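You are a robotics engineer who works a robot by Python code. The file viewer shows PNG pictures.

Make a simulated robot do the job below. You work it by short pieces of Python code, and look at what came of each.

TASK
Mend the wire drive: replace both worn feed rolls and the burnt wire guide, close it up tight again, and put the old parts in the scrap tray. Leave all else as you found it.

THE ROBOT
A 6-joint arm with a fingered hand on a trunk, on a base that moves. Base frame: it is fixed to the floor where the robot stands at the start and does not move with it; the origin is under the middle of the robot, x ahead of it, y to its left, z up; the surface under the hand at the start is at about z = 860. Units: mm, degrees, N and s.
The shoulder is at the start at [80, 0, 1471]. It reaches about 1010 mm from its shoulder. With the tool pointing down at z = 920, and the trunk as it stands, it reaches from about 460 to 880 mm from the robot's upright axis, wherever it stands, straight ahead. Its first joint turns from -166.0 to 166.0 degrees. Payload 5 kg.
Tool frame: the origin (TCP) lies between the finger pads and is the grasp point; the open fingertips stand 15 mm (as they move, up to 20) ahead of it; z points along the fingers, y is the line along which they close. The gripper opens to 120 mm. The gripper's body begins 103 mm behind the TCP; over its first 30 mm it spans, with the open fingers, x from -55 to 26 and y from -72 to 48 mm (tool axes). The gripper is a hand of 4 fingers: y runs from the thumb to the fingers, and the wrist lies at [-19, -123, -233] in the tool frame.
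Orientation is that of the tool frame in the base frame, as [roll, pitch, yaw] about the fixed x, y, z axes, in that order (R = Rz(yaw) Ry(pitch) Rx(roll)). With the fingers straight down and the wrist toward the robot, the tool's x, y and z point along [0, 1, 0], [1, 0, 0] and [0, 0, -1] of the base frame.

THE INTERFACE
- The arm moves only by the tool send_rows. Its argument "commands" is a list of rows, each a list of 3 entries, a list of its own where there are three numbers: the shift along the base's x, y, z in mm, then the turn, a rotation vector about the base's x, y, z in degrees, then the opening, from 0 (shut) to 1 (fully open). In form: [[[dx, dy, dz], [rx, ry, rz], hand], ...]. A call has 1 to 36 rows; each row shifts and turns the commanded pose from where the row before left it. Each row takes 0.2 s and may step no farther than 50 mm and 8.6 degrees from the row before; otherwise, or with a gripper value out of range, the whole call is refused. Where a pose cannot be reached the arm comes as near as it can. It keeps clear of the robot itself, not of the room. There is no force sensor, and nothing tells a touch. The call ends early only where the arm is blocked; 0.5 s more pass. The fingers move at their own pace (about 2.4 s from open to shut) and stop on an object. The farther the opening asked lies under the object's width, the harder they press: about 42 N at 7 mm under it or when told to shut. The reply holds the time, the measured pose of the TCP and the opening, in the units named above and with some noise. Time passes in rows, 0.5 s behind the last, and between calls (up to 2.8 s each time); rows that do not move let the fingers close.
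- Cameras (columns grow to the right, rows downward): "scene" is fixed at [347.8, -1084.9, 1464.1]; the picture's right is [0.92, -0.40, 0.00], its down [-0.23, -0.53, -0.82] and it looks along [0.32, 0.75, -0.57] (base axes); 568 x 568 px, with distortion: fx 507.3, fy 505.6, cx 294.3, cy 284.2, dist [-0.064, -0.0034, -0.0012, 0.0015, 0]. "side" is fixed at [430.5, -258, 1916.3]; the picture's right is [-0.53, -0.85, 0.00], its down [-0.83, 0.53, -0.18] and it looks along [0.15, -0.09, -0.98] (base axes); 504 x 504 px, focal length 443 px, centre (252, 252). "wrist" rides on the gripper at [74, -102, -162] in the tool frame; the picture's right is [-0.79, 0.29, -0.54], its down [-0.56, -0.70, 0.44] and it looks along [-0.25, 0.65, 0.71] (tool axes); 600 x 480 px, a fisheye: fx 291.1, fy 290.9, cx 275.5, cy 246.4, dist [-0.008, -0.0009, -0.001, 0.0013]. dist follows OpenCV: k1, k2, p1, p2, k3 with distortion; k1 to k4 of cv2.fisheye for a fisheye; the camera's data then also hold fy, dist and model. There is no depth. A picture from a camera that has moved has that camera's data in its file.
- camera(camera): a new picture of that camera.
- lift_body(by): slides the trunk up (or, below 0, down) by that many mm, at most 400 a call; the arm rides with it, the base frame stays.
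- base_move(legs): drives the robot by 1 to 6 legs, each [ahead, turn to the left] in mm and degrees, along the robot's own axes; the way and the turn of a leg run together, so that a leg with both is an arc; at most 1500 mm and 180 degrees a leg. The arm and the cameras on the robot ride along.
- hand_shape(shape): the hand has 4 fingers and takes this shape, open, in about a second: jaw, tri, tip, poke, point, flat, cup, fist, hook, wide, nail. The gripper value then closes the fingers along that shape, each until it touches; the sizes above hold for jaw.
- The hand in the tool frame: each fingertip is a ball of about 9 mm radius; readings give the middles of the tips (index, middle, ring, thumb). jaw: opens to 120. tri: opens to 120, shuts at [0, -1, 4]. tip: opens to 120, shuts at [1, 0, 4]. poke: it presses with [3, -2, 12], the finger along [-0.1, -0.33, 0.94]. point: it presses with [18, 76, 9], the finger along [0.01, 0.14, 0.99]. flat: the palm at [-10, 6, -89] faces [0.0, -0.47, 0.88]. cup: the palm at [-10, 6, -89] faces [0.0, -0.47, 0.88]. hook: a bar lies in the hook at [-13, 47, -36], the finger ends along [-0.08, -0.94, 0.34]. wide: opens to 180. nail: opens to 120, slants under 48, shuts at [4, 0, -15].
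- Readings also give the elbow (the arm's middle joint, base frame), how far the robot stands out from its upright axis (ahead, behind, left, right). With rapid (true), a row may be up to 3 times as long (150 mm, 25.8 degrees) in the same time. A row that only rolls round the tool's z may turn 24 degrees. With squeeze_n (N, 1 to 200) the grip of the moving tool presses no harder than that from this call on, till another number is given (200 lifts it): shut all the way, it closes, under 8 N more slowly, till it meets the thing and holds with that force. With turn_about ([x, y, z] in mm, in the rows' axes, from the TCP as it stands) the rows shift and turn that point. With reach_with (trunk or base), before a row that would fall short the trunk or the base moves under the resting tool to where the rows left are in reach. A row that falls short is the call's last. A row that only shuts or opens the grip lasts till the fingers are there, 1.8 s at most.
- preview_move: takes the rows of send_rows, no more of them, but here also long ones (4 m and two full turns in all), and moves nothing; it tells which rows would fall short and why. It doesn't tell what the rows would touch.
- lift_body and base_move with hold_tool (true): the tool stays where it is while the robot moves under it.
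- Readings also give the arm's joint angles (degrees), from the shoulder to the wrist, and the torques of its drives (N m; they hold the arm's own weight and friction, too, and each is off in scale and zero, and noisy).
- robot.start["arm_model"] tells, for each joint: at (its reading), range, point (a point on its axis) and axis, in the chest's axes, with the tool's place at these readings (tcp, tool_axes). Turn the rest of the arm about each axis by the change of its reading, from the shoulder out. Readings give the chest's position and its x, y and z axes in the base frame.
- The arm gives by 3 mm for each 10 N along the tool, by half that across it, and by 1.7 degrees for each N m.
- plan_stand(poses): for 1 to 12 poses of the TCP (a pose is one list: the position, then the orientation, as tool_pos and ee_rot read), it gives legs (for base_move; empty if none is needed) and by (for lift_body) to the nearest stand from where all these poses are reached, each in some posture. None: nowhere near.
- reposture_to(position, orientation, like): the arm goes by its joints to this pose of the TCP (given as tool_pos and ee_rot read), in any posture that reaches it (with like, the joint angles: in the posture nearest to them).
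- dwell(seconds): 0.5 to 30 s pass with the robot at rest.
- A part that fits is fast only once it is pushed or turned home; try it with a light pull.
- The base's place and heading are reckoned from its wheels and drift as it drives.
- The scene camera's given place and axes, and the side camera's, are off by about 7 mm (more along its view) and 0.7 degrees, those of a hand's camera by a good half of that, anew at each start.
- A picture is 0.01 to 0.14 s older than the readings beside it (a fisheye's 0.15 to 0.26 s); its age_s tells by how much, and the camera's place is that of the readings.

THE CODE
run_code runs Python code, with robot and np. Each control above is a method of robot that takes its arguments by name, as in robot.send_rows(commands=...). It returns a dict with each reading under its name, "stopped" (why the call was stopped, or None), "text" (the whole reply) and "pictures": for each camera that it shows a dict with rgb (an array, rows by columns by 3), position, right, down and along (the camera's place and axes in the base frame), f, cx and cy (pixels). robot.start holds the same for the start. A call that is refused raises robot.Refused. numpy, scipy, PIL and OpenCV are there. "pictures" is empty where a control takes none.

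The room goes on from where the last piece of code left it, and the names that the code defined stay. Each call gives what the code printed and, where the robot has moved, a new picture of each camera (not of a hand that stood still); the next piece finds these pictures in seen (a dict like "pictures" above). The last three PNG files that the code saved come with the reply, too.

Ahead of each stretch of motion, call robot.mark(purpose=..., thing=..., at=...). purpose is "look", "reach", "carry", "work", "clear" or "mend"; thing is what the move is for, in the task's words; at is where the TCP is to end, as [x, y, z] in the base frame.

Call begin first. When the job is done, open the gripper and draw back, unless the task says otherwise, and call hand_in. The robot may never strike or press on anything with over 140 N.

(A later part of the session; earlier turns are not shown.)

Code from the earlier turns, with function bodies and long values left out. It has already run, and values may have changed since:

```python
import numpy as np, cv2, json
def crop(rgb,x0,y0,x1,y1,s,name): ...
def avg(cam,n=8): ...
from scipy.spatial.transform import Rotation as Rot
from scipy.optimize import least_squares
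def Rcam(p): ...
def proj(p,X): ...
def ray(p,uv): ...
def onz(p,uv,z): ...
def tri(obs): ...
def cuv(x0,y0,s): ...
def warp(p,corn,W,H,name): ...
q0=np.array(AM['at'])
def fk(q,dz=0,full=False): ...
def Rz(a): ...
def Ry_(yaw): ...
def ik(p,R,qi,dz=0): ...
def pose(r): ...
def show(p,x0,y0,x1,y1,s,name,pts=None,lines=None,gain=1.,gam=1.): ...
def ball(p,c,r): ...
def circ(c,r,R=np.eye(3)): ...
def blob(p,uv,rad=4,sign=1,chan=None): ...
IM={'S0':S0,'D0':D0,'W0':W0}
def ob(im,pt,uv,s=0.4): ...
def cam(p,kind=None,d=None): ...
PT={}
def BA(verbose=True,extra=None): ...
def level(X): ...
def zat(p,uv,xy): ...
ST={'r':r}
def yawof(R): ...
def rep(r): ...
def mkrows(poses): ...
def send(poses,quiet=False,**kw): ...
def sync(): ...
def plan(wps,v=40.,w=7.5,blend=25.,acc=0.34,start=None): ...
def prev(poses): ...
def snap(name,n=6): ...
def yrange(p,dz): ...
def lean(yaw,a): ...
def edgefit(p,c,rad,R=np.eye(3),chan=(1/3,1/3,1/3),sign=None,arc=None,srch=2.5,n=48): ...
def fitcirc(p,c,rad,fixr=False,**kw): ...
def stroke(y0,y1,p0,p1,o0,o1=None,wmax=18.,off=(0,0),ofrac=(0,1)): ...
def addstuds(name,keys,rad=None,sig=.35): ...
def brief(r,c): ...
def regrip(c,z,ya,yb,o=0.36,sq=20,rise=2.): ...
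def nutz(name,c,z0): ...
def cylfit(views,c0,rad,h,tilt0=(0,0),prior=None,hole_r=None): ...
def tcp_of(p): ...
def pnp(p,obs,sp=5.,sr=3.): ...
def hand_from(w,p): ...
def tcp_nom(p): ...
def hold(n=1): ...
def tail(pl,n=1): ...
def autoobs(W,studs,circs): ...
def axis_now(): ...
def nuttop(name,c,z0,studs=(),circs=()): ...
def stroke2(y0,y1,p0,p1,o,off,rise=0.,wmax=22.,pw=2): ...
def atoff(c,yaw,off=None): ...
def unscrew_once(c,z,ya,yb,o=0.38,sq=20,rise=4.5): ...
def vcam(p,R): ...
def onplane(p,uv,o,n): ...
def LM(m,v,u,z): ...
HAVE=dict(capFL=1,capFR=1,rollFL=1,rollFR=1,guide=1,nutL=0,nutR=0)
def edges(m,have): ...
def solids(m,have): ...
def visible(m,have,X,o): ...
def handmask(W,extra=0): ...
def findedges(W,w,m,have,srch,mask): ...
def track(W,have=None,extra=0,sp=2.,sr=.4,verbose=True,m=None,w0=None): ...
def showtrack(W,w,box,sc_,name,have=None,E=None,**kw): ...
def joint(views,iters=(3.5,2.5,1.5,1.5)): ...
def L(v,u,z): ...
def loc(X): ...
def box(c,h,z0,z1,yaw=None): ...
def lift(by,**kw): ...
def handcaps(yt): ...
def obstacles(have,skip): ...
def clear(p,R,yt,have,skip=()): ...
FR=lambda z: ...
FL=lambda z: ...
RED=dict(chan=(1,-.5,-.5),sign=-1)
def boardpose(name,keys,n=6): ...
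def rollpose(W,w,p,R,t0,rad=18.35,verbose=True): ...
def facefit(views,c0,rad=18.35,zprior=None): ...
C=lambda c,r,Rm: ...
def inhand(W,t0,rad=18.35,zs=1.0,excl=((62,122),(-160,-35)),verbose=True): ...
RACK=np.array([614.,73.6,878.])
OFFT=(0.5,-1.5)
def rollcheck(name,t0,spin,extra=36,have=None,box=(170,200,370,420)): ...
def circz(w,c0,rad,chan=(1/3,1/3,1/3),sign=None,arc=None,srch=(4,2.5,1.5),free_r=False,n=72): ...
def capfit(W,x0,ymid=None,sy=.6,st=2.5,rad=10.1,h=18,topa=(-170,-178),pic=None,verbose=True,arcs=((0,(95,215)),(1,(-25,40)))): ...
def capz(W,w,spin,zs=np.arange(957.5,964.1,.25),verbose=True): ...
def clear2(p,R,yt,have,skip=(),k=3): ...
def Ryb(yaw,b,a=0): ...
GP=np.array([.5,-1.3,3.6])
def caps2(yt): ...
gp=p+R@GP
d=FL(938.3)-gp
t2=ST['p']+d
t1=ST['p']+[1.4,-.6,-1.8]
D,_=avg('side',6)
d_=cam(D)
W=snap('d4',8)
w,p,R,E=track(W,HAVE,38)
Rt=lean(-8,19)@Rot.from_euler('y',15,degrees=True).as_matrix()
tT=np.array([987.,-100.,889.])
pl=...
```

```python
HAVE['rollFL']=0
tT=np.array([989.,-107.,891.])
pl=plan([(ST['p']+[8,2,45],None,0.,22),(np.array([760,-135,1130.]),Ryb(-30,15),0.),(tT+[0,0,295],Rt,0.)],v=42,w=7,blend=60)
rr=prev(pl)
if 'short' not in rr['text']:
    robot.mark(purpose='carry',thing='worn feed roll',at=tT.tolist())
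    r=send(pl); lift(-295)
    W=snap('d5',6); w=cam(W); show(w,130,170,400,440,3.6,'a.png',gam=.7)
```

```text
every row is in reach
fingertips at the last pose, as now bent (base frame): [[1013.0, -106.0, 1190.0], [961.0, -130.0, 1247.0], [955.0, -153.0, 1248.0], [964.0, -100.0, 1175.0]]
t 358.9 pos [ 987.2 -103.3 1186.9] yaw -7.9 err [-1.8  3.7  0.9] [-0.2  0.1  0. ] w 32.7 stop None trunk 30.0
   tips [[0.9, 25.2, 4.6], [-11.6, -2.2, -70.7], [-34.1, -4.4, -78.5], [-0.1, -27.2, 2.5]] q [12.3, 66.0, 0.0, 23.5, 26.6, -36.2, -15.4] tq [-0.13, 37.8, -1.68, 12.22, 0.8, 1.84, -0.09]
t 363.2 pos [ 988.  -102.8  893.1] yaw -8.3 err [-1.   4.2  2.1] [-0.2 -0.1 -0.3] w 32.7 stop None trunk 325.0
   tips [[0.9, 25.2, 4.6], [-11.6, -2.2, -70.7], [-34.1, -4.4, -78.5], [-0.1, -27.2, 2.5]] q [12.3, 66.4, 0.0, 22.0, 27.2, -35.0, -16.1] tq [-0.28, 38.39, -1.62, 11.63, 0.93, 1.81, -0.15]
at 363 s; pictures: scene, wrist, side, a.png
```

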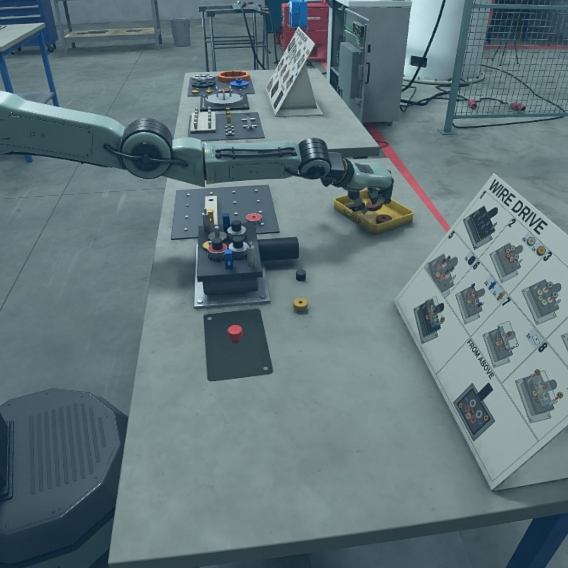

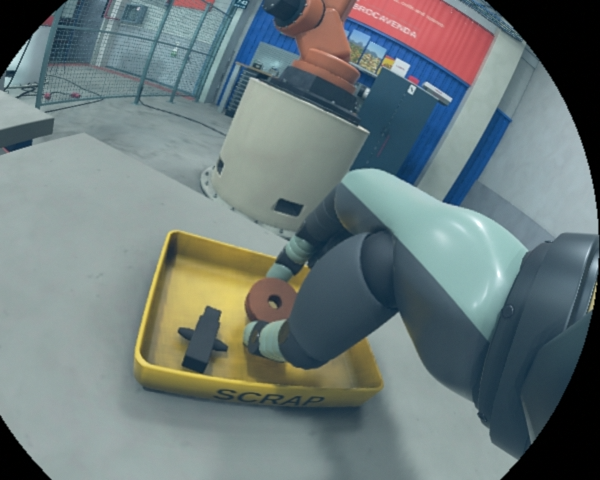

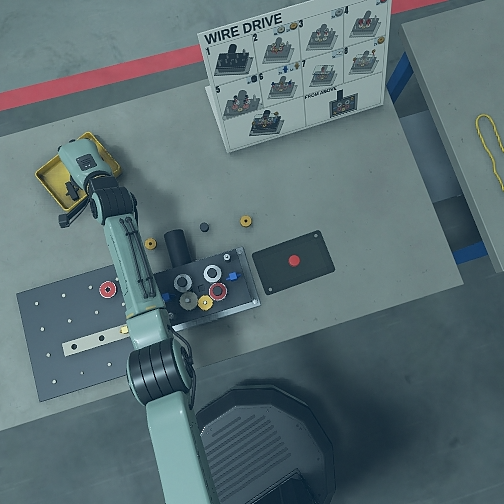

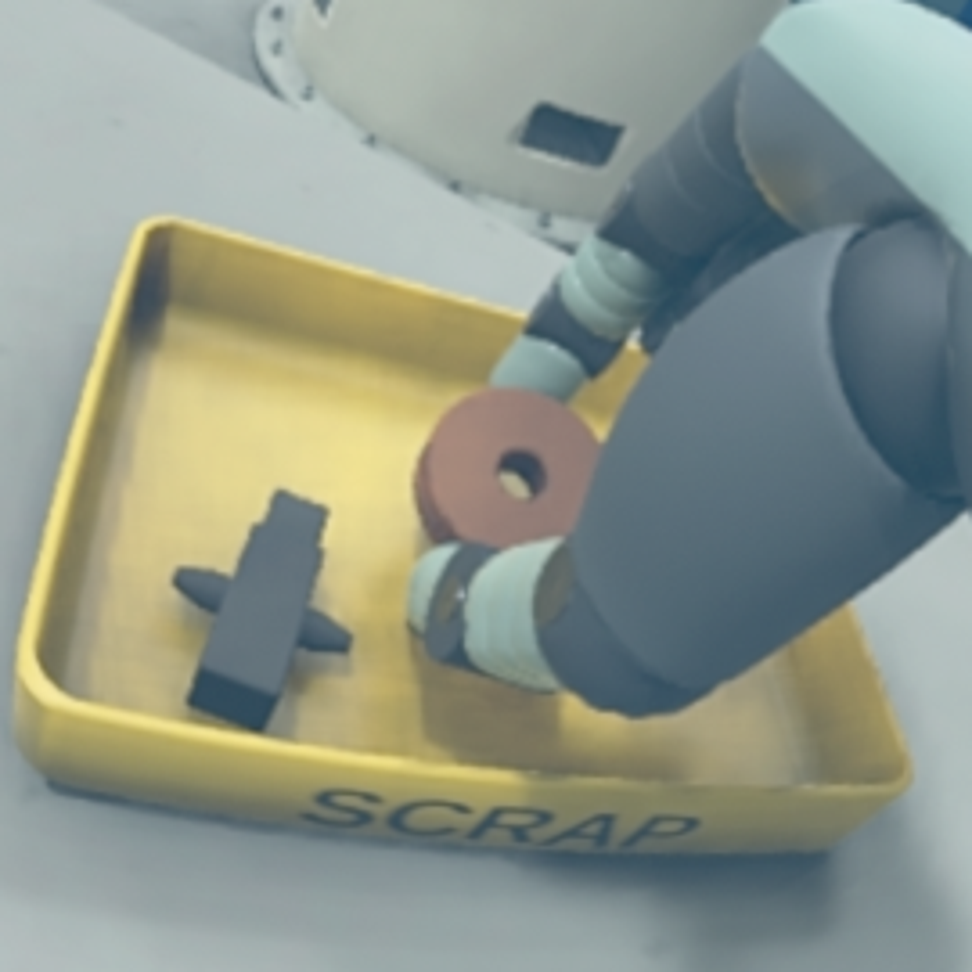

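```python
t1=ST['p']+[0,0,-5]
r=send([(ST['p']+[0,0,-2.5],ST['R'],0.),(t1,ST['R'],0.),(t1,ST['R'],0.)],quiet=True)
robot.mark(purpose='clear',thing='worn feed roll',at=(t1+[0,0,295]).round(1).tolist())
r=send([(t1,ST['R'],.4),(t1,ST['R'],.4)],quiet=True); lift(295)
cB=np.array([696.2,-23.8,875.5]); YB=-25
g=atoff(cB+[0,0,27],YB,OFFT)-[0,1.5,0]
pl=plan([(g+[14,-4,70],YB,.4),(g,YB,.4,18)],v=42,w=7,blend=45)
rr=prev(pl); print(len(pl))
if 'short' not in rr['text']:
    robot.mark(purpose='reach',thing='new feed roll',at=(g-[0,0,23]).round(1).tolist())
    r=send(tail(pl,2))
    W=snap('e1',10); w=cam(W)
    for k in [k for k in PT if k[0]=='s']: print(k,proj(w,PT[k])[0].round(0),end='; ')
```

```text
t 369.7 pos [ 989.  -103.4 1182.1] yaw -8.3 err [0.  3.6 1.1] [-0.2 -0.1 -0.3] w 48.5 stop None trunk 30.0
   tips [[0.1, 32.6, 4.3], [-11.5, -4.9, -56.1], [-33.2, -9.4, -64.8], [-0.3, -34.1, 3.1]] q [12.2, 67.2, 0.0, 19.4, 28.4, -33.4, -17.5] tq [-0.9, 37.57, -1.26, 11.32, 0.69, 1.48, -0.08]
every row is in reach
fingertips at the last pose, as now bent (base frame): [[727.0, -37.0, 899.0], [688.0, -30.0, 960.0], [675.0, -48.0, 969.0], [666.0, -8.0, 901.0]]
15
t 373.3 pos [695.7 -21.  904.1] yaw -24.9 err [-1.6  5.4  1.6] [-0.3  0.   0.1] w 48.5 stop None trunk 30.0
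   tips [[0.1, 32.6, 4.3], [-11.5, -4.9, -56.1], [-33.2, -9.4, -64.8], [-0.3, -34.1, 3.1]] q [-1.5, 17.0, 0.0, 76.8, -18.0, -61.0, 30.3] tq [0.0, 21.71, -1.35, 11.06, -0.45, 1.34, -0.11]
s00 [ 67. 206.]; s01 [ 26. 274.]; s02 [-10. 355.]; s03 [-33. 440.]; s10 [137. 243.]; s11 [105. 316.]; s13 [ 56. 486.]; s20 [211. 278.]; s21 [190. 351.]; s23 [154. 514.]; s30 [278. 307.]; s31 [266. 376.]; s33 [241. 522.];
at 373 s; pictures: scene, wrist, side
```

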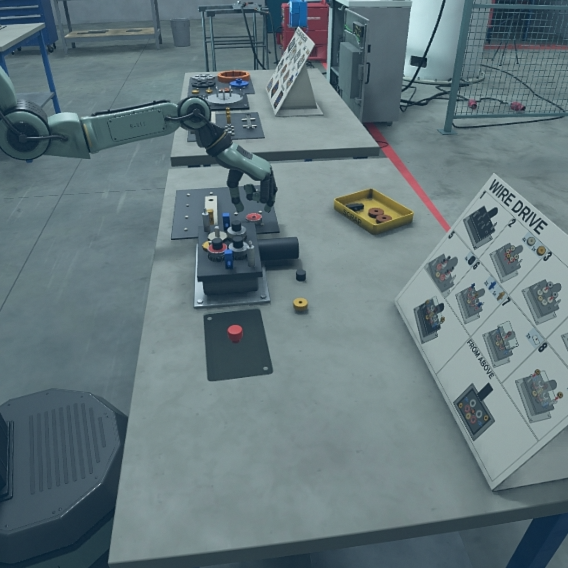

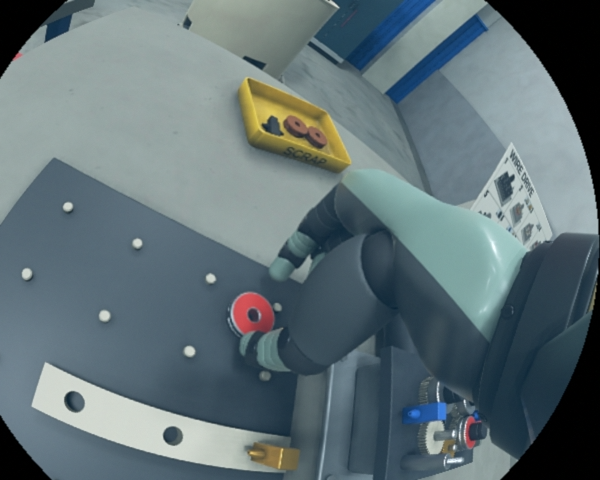

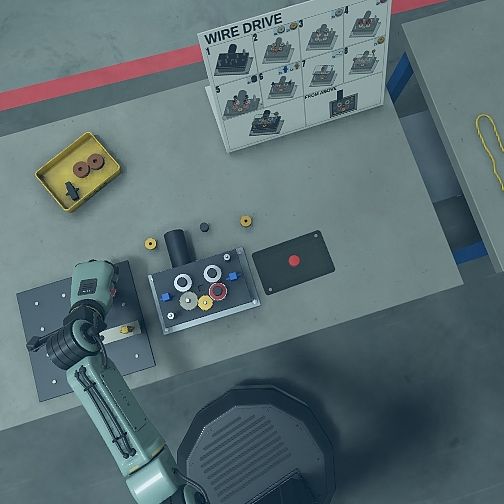

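```python
W=IM['e1']; KB=['s00','s01','s10','s11','s20','s21']
obs=autoobs(W,KB,[]); w,e,d_=pnp(W,obs,1.5,.25); p,R=hand_from(w,W); print(e,p,ST['p'])
cB,*o=circz(w,cB,18.35,arc=(-150,100),free_r=True,**RED); print(cB,o,(cB-p)@R)
tg=atoff([cB[0],cB[1],878.6],YB,(.4,-1.2))-(p-ST['p'])*[1,1,.5]
r=send(tail(plan([(tg+[0,0,5],None,.385,9),(tg,None,.385,3)],v=9,acc=.5),2))
W,w,p,R=boardpose('e2',KB,10)
cB,*o=circz(w,cB,18.35,arc=(-150,100),free_r=True,**RED); print(cB,o,(cB-p)@R,W['tips'],[(p+R@W['tips'][i]).round(1) for i in(0,3)])
show(w,200,230,340,390,6,'a.png',gam=.6)
```

```text
0.13718850044590447 [698.41327117 -23.12035794 904.91911706] [697.34815255 -26.38708129 902.5       ]
[696.28075801 -24.13301949 875.5       ] [np.float64(18.409569357399853), np.float64(0.11628047909794148), 70] [-1.69641326 -1.62439382 29.42007939]
t 374.9 pos [697.2 -24.9 879.5] yaw -24.9 err [1.1 3.4 2.1] [-0.3 -0.1  0.1] w 46.9 stop None trunk 30.0
   tips [[1.1, 31.6, 4.9], [-11.5, -4.9, -56.1], [-33.2, -9.4, -64.8], [-0.4, -32.6, 2.9]] q [-1.2, 17.2, 0.0, 72.4, -18.7, -56.8, 31.5] tq [-0.75, 20.7, -0.91, 9.06, -0.18, 0.9, -0.16]
   board pnp 0.13 [697.55 -26.35 880.78] cmd [696.13 -28.27 877.39]
[696.30762459 -24.07971226 875.5       ] [np.float64(18.366502318183944), np.float64(0.05079448116627816), 72] [ 1.549754   -2.11929895  5.26409177] [[  1.1  31.6   4.9]
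 [-11.5  -4.9 -56.1]
 [-33.2  -9.4 -64.8]
 [ -0.4 -32.6   2.9]] [array([726.8, -38.6, 876.1]), array([667.8, -13.1, 877.6])]
at 375 s; pictures: scene, wrist, side, a.png
```

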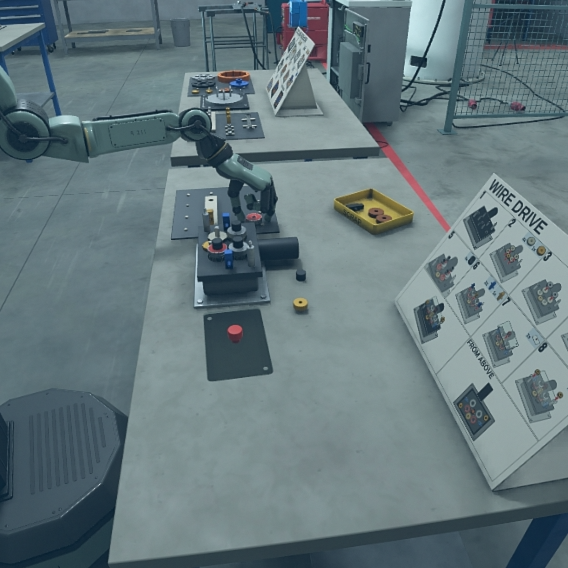

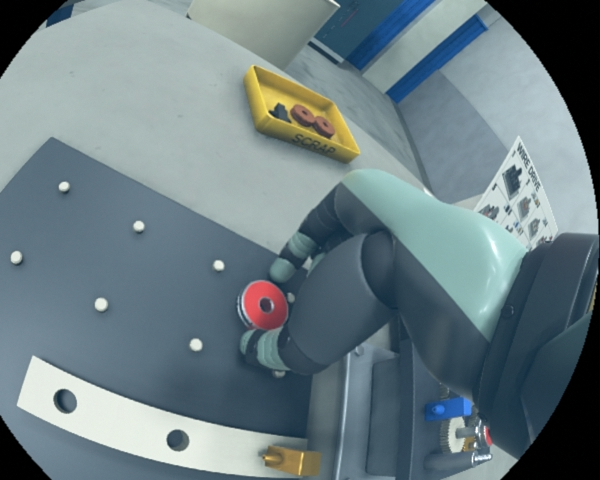

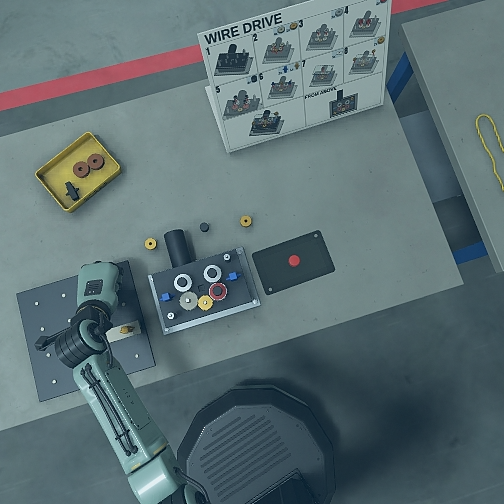

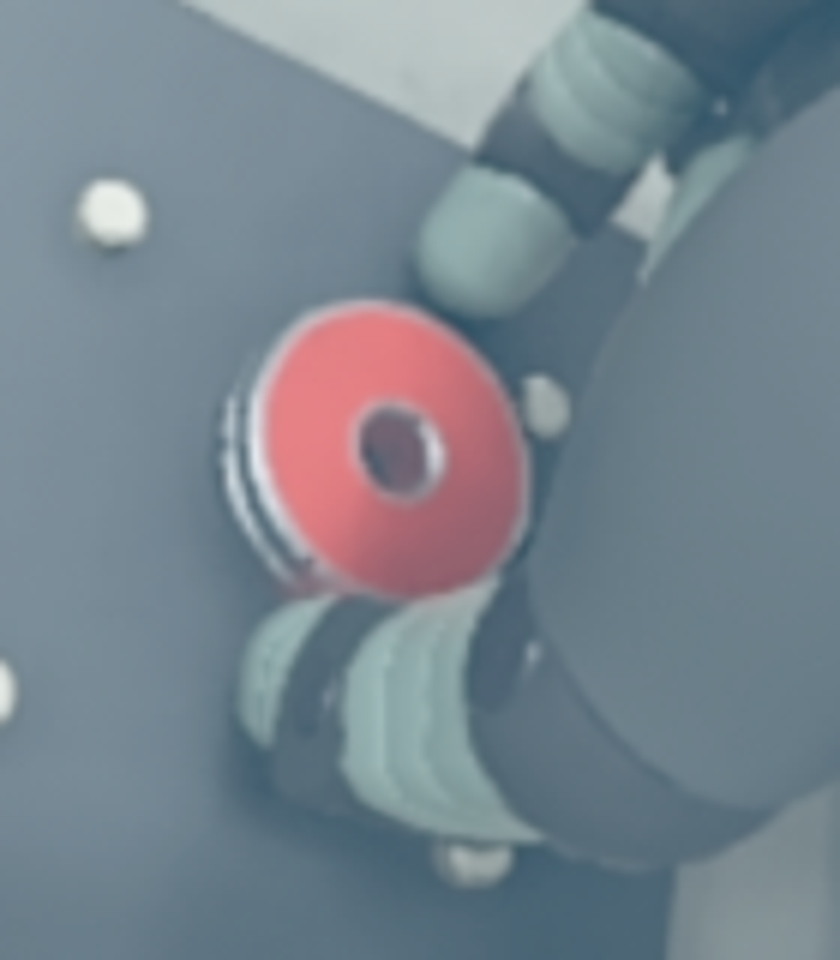

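```python
R1=Ryb(YB,0,-1.5); t1=ST['p']+ST['R']@np.array([1.1,-.6,0.4])
r=send([(t1,R1,.385),(t1,R1,.385),(t1,R1,0.),(t1,R1,0.),(t1,R1,0.)],squeeze_n=6)
W,w,p,R=boardpose('e3',KB,10)
x,Rb=facefit([(w,5)],cB,zprior=1.); print(x.round(2),((x[:3]-p)@R).round(2),W['tips'],[(p+R@W['tips'][i]).round(1) for i in(0,3)])
show(w,200,230,340,390,6,'a.png',gam=.6)
```

```text
t 377.4 pos [694.5 -22.9 880.9] yaw -24.7 err [-1.6  4.1  3.9] [-0.   0.1  0.3] w 32.3 stop None trunk 30.0
   tips [[1.0, 23.2, 5.0], [-11.5, -4.1, -65.5], [-33.5, -7.1, -74.0], [-1.5, -29.4, 3.3]] q [-1.5, 16.4, 0.0, 73.1, -19.6, -55.8, 32.5] tq [0.24, 18.94, -1.42, 8.94, -0.63, 1.29, -0.05]
   board pnp 0.17 [696.96 -24.56 881.42] cmd [696.06 -27.02 876.99]
[ 6.9452e+02 -2.2900e+01  8.7505e+02 -6.8000e-01 -2.0000e-02] [ 0.48 -3.07  6.29] [[  1.   23.2   5. ]
 [-11.5  -4.1 -65.5]
 [-33.5  -7.1 -74. ]
 [ -1.5 -29.4   3.3]] [array([718.6, -33.4, 877. ]), array([669.7, -13.7, 877.3])]
at 377 s; pictures: scene, wrist, side, a.png
```

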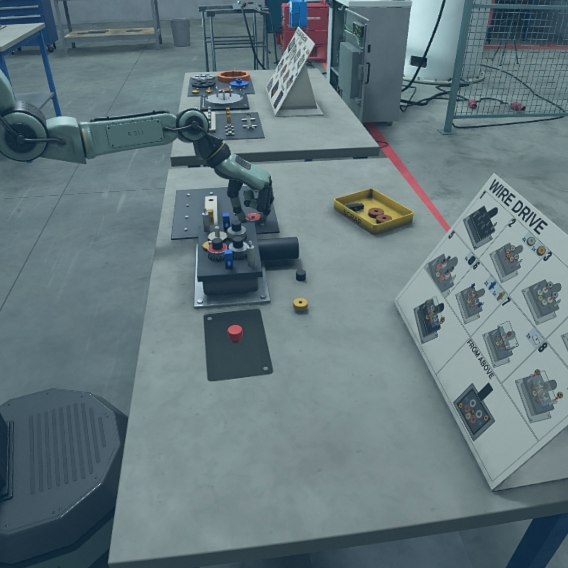

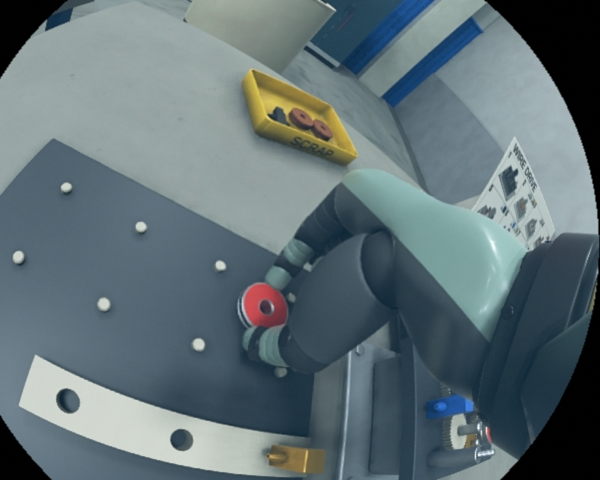

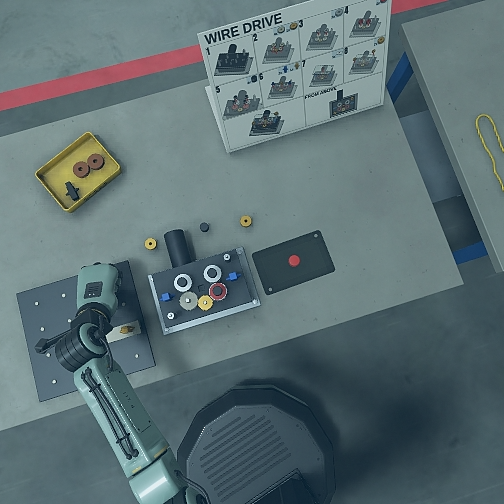

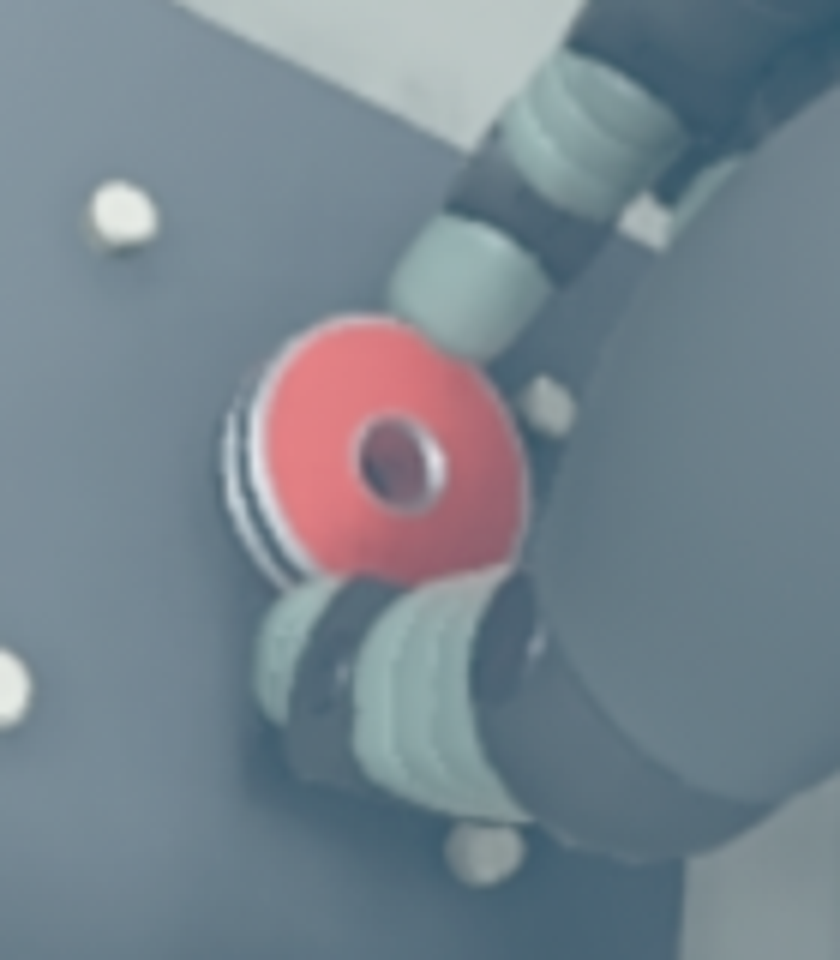

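```python
xt=np.array([.4,-2.2,6.3])
tg=RACK+[0,0,10.9]-R1@xt-[.7,1.8,.3]-[0,0,1.0]
p0=ST['p'].copy()
pl=plan([(np.r_[p0[:2]+[-1,1],899.5],None,0.,9),(np.r_[tg[:2]+[2,-2],899.5],None,0.),(tg,None,0.,5)],v=34,acc=.4,blend=4)
print(len(pl),[q[0].round(0) for q in pl]); rr=prev(pl)
if 'short' not in rr['text']:
    robot.mark(purpose='carry',thing='new feed roll',at=tg.round(1).tolist())
    r=send(tail(pl,1))
    W,w,p,R=boardpose('e4',['s00','s01','s02','s03','s10','s11','s13'],8)
    x,Rb=facefit([(w,5)],RACK+[0,0,10.8],zprior=1.); print(x.round(2),loc(x[:3]),((x[:3]-p)@R).round(2),W['tips'])
    show(w,200,230,340,390,6,'a.png',gam=.6)
```

```text
10 [array([696., -27., 882.]), array([695., -26., 891.]), array([694., -25., 899.]), array([685., -14., 900.]), array([668.,   6., 900.]), array([648.,  31., 900.]), array([630.,  52., 900.]), array([620.,  65., 900.]), array([616.,  69., 897.]), array([615.,  71., 894.])]
every row is in reach
fingertips at the last pose, as now bent (base frame): [[636.0, 66.0, 891.0], [605.0, 67.0, 962.0], [592.0, 49.0, 970.0], [587.0, 86.0, 892.0]]
t 380.1 pos [615.9  75.9 894.9] yaw -24.8 err [0.9 5.3 0.9] [-0.4 -0.1  0.2] w 33.2 stop None trunk 30.0
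   tips [[1.0, 23.2, 5.0], [-11.2, -2.4, -69.7], [-32.5, -5.1, -78.0], [-0.5, -29.2, 2.9]] q [-15.4, 6.2, 0.0, 89.3, -26.2, -66.6, 44.5] tq [-0.28, 18.17, -1.32, 11.36, -0.8, 1.19, -0.06]
   board pnp 0.19 [615.81  73.99 895.35] cmd [614.97  70.58 893.96]
[ 6.1449e+02  7.5730e+01  8.8888e+02 -2.2000e-01  4.0000e-02] [-38.   289.05 888.88] [ 1.05 -2.13  6.41] [[  1.   23.2   5. ]
 [-11.2  -2.4 -69.7]
 [-32.5  -5.1 -78. ]
 [ -0.5 -29.2   2.9]]
at 380 s; pictures: scene, wrist, side, a.png
```

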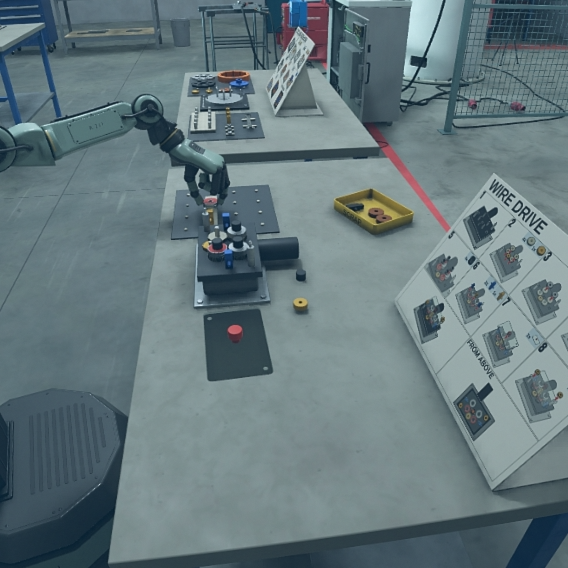

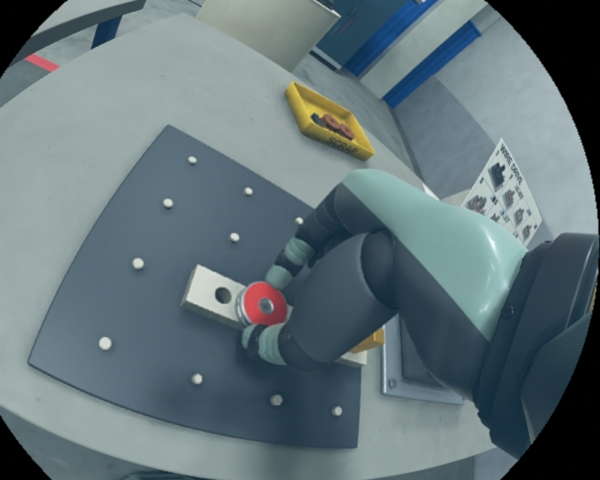

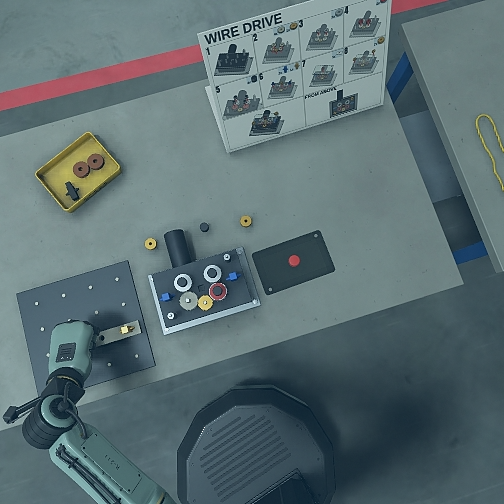

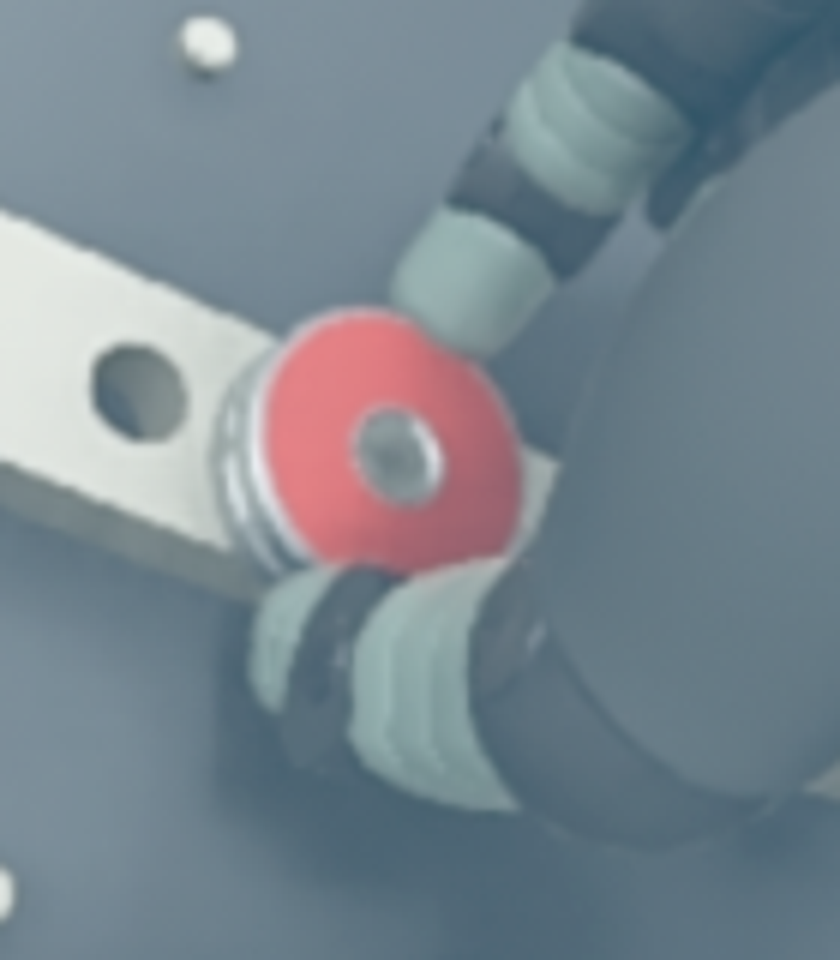

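```python
cB=x[:3].copy(); cB[2]=888.75; dd=p-ST['p']
R2=Ryb(-28,15); tg=cB-[0,0,4.3]-R2@GP-dd*[1,1,.5]
robot.mark(purpose='reach',thing='new feed roll',at=tg.round(1).tolist())
pl=[(ST['p'],ST['R'],.39)]; pl+=plan([(tg,R2,.39)],v=8,w=6,acc=.6,start=pl[-1]); rr=prev(pl)
if 'short' not in rr['text']:
    r=send(tail(pl,2),squeeze_n=18)
    W,w,p,R=boardpose('e5',['s00','s01','s02','s03','s10','s11','s13'],8)
    x,Rb=facefit([(w,5)],cB,zprior=.5); print(x.round(2),loc(x[:3]),((x[:3]-[0,0,4.3]-p)@R).round(2),[(p+R@W['tips'][i]-x[:3]).round(1) for i in(0,3)])
    show(w,200,230,340,390,6,'a.png',gam=.6)
```

```text
every row is in reach
fingertips at the last pose, as now bent (base frame): [[635.0, 66.0, 884.0], [598.0, 51.0, 953.0], [585.0, 31.0, 956.0], [588.0, 89.0, 886.0]]
t 382.8 pos [614.6  73.6 889.1] yaw -28.1 err [0.5 3.1 2. ] [-0.2  0.  -0.1] w 46.1 stop None trunk 30.0
   tips [[0.4, 32.5, 4.7], [-11.0, -3.9, -56.9], [-32.8, -9.3, -66.0], [-0.1, -33.4, 4.2]] q [-9.4, 2.0, 0.0, 91.8, -14.3, -56.6, 46.3] tq [-1.14, 15.2, -1.36, 11.09, -0.42, 1.31, -0.07]
   board pnp 0.12 [615.85  72.41 888.82] cmd [614.14  70.46 887.1 ]
[ 6.1434e+02  7.5870e+01  8.8848e+02 -2.2000e-01 -2.0000e-01] [-38.18 289.15 888.48] [ 1.09 -2.99  5.07] [array([ 31. , -17.3,  -3.9]), array([-27.5,  13.1,  -4. ])]
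at 383 s; pictures: scene, wrist, side, a.png
```

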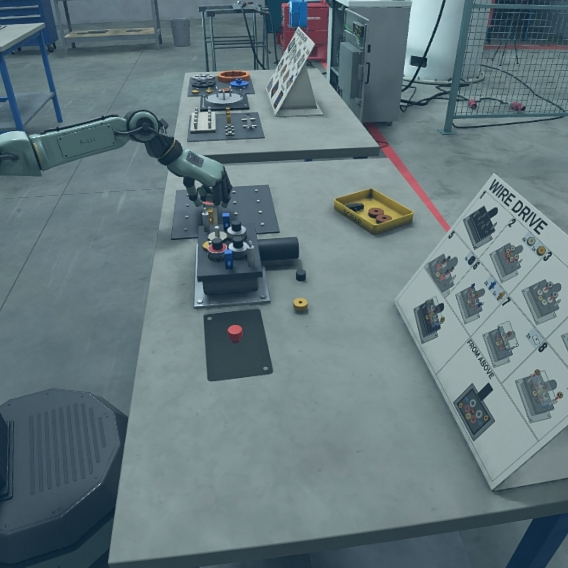

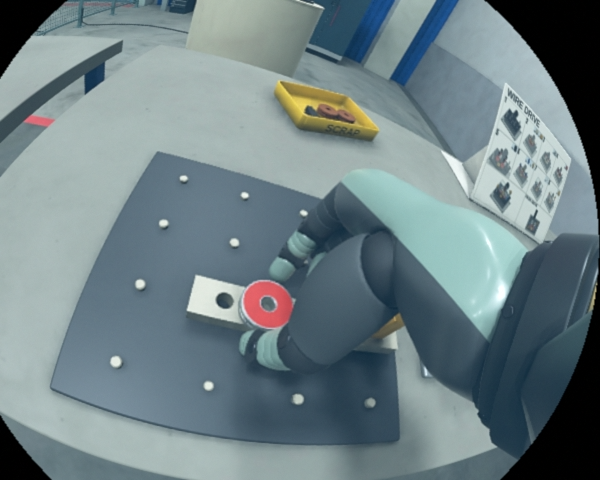

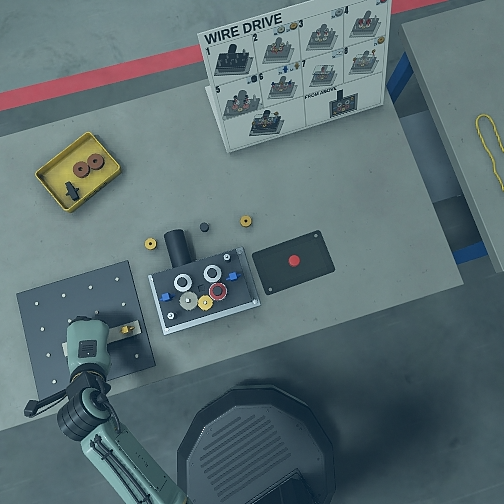

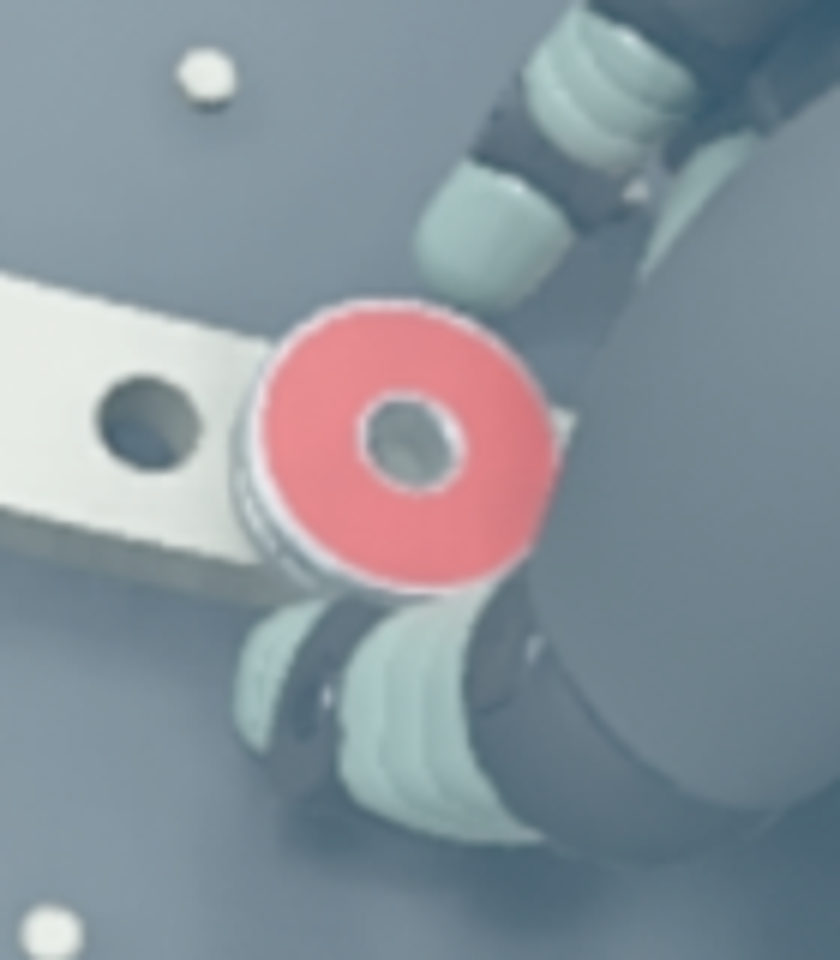

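```python
t1=ST['p']+ST['R']@np.array([.6,-1.6,0])+[0,0,-.6]
r=send([(t1,ST['R'],.39),(t1,ST['R'],0.),(t1,ST['R'],0.)],squeeze_n=18)
W,w,p,R=boardpose('e6',['s00','s01','s02','s03','s10','s11','s13'],10)
def inhand2(W,t0,b0=-15,zs=.5,excl=((-150,-60),(140,181),(-181,-150)),verbose=True):
    w=cam(W); p,R=hand_from(w,W); x=np.r_[t0[:3],0,b0]; Rb=lambda x:R@Rot.from_rotvec(np.radians([x[3],x[4],0])).as_matrix()
    for srch in(4,2,1.5):
        e,wg=edgefit(w,p+R@x[:3],18.35,R=Rb(x),srch=srch,n=120,**RED)
        tl=np.array([onplane(w,uv,p+R@x[:3],Rb(x)[:,2]) for uv in e]); tl=(tl-p)@R-x[:3]; an=np.degrees(np.arctan2(tl[:,1],tl[:,0])); keep=np.ones(len(e),bool)
        for a,b in excl: keep&=~((an>a)&(an<b))
        e=e[keep]
        def f(x):
            c=p+R@x[:3]; Xp=np.array([onplane(w,uv,c,Rb(x)[:,2]) for uv in e]); return np.r_[(np.linalg.norm(Xp-c,axis=1)-18.35)/.12,(x[2]-t0[2])/zs,x[3]/2,(x[4]-b0)/5]
        s_=least_squares(f,x,loss='soft_l1'); x=s_.x
    if verbose: print('   in hand',x.round(2),'n',len(e),'med',(np.median(np.abs(s_.fun[:-3]))*.12).round(3))
    return x,Rb(x)
cc,*o=circz(w,[x[0],x[1],888.6],18.35,arc=(-60,130),**RED); t0=(cc-p)@R; print(t0,o)
xb,Rb=inhand2(W,t0); print(p+R@xb[:3],W['tips'])
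RL=Ryb(-64,15); g=FL(978)-RL@xb[:3]-[.2,1.4,0]
pl=plan([(ST['p']+[0,0,25],None,0.,14),(ST['p']+[-4,-20,128],Ryb(-40,15),0.),(np.r_[g[:2],1015],RL,0.),(g,RL,0.,14)],v=36,w=7,blend=35)
print(len(pl)); rr=prev(pl)
show(w,200,230,340,390,6,'a.png',lines=[C(p+R@xb[:3],18.35,Rb)],gam=.6)
```

```text
t 384.5 pos [613.5  75.7 887. ] yaw -28.1 err [0.5 4.  0.3] [-0.3  0.1 -0.1] w 30.5 stop None trunk 30.0
   tips [[1.1, 22.9, 5.1], [-10.9, -5.5, -63.7], [-33.2, -7.8, -73.0], [0.2, -28.3, 3.1]] q [-9.5, 1.7, 0.0, 91.9, -14.5, -56.5, 46.5] tq [0.2, 15.75, -1.36, 11.96, -0.4, 1.49, -0.1]
   board pnp 0.17 [613.96  73.3  887.7 ] cmd [613.    71.73 886.65]
[ 2.62110467 -1.5924679  -0.25656441] [np.float64(18.351472173543254), np.float64(0.085473260077368), 72]
   in hand [  2.6   -1.63  -0.22  -0.49 -14.32] n 66 med 0.053
[613.67194522  76.23876969 888.55830415] [[  1.1  22.9   5.1]
 [-10.9  -5.5 -63.7]
 [-33.2  -7.8 -73. ]
 [  0.2 -28.3   3.1]]
16
every row is in reach
fingertips at the last pose, as now bent (base frame): [[575.0, -195.0, 974.0], [536.0, -182.0, 1038.0], [514.0, -190.0, 1041.0], [551.0, -149.0, 976.0]]
at 384 s; pictures: scene, wrist, side, a.png
```

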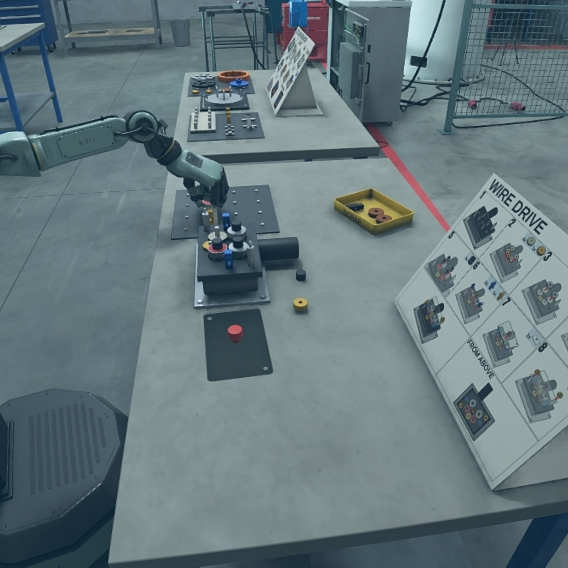

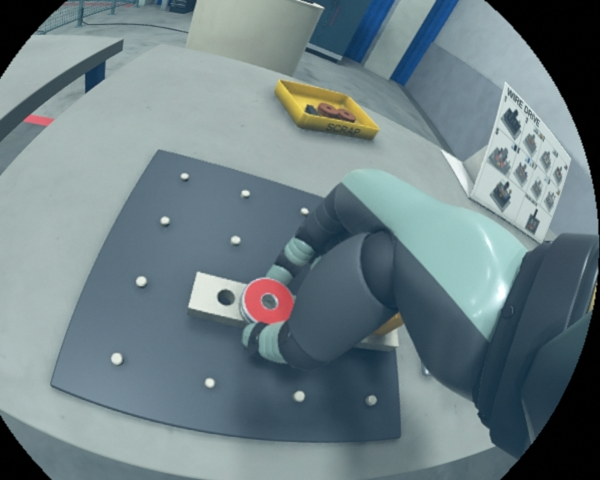

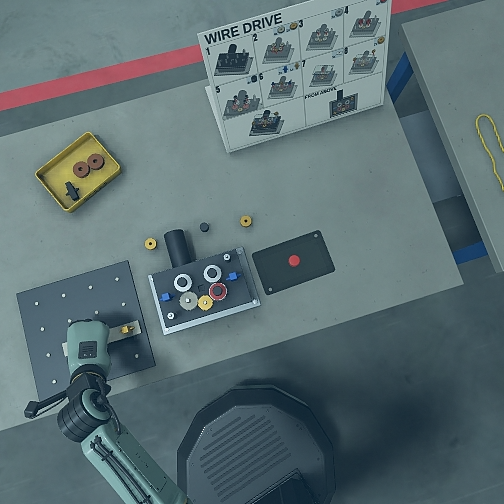

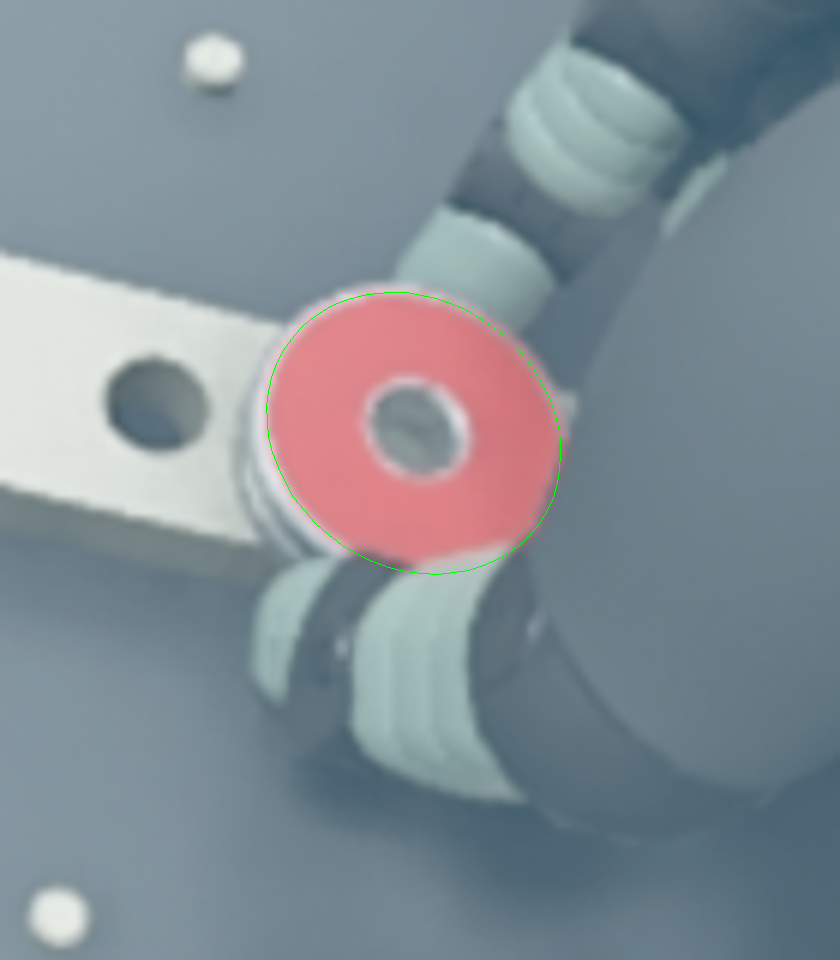

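```python
robot.mark(purpose='carry',thing='new feed roll',at=(FL(941.9)-RL@xb[:3]).round(1).tolist())
r=send(tail(pl,2))
def rollcheck2(name,t0,spin,extra=38,zs=.5,box=(170,200,370,420)):
    W=snap(name,10); x,Rb=inhand2(W,t0,zs=zs); w,p,R,E=track(W,HAVE,extra)
    c=p+R@x[:3]; Rn=R@Rot.from_rotvec(np.radians([x[3],x[4],0])).as_matrix(); b=c+Rn[:,2]*11
    print('roll',c.round(2),'d top',(c-spin(c[2])).round(2),'d bottom',(b-spin(b[2])).round(2),'normal',Rn[:,2].round(3),'tcp-cmd',(p-ST['p']).round(2))
    show(w,*box,4.5,'a.png',lines=[C(c,18.35,Rn)],gam=.7)
    return x,w,p,R,c,b
x,w,p,R,c,b=rollcheck2('e7',xb,FL)
```

```text
t 388.2 pos [ 561.2 -175.9  981. ] yaw -63.9 err [-1.9  3.1  3.9] [-0.3 -0.1  0.1] w 31.0 stop None trunk 30.0
   tips [[1.1, 22.9, 5.1], [-11.6, -2.8, -68.8], [-33.2, -4.8, -77.6], [1.7, -28.2, 2.9]] q [15.6, -0.3, 0.0, 109.6, -18.9, -74.4, 52.6] tq [-0.76, 14.64, -0.6, 10.97, -0.73, 1.57, -0.06]
   in hand [  3.45  -2.03  -0.68  -0.09 -15.34] n 66 med 0.084
   track n 121 med 0.19 tcp [ 563.74 -177.74  981.  ] yaw -63.81 nom [ 564.1 -177.4  980.3]
roll [ 565.67 -174.53  982.55] d top [0.88 0.56 0.  ] d bottom [0.85 0.51 0.  ] normal [-0.003 -0.005 -1.   ] tcp-cmd [0.63 1.29 3.88]
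at 388 s; pictures: scene, wrist, side, a.png
```

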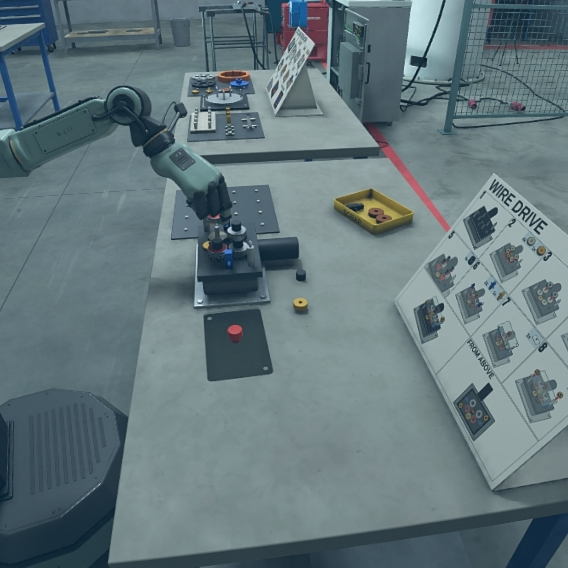

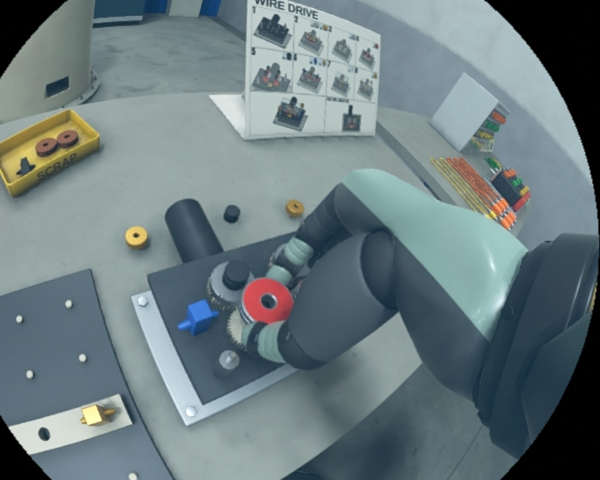

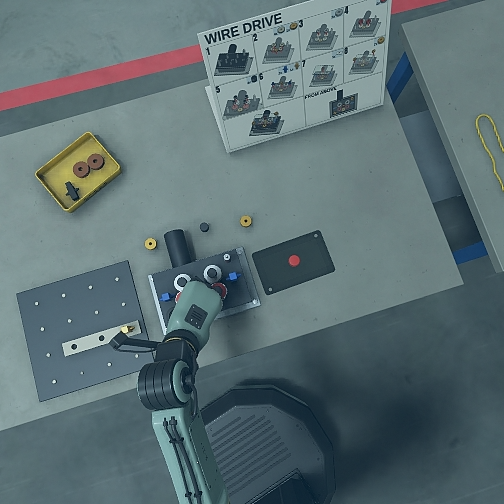

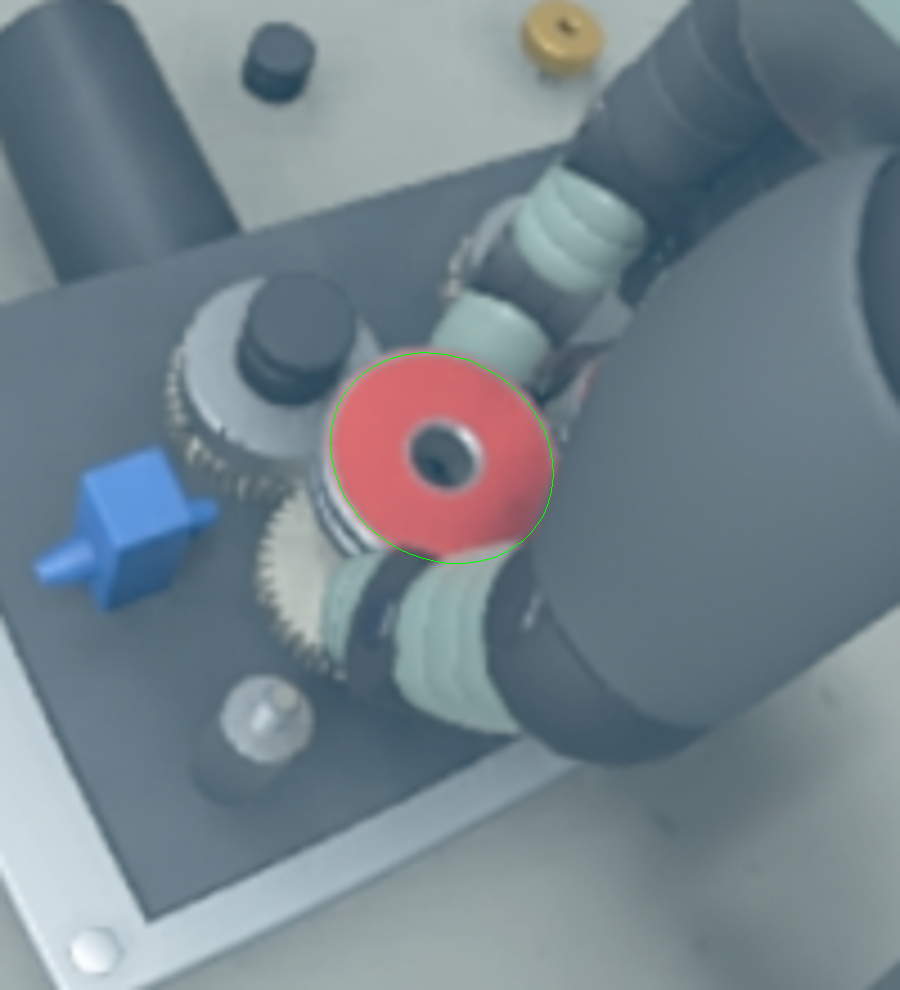

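```python
t1=ST['p']+[-.6,-.6,-15]
r=send(tail(plan([(t1,None,0.)],v=6,acc=.6),2))
x,w,p,R,c,b=rollcheck2('e8',[3.2,-1.8,-.3],FL)
```

```text
t 389.7 pos [ 562.4 -176.1  963.2] yaw -63.9 err [-0.1  3.5  1.1] [-0.3 -0.1  0.1] w 31.0 stop None trunk 30.0
   tips [[1.1, 22.9, 5.1], [-11.6, -2.8, -68.8], [-33.2, -4.8, -77.6], [1.7, -28.2, 2.9]] q [15.6, -0.8, 0.0, 107.3, -19.3, -71.7, 53.6] tq [-0.07, 14.19, -1.4, 11.21, -0.58, 1.45, -0.11]
   in hand [  3.42  -1.91  -0.6    0.07 -15.5 ] n 66 med 0.086
   track n 117 med 0.26 tcp [ 563.13 -177.32  963.39] yaw -63.8 nom [ 562.9 -177.4  964.4]
roll [ 565.1  -174.22  964.86] d top [0.31 0.87 0.  ] d bottom [0.24 0.82 0.  ] normal [-0.006 -0.004 -1.   ] tcp-cmd [0.62 2.31 1.28]
at 390 s; pictures: scene, wrist, side, a.png
```

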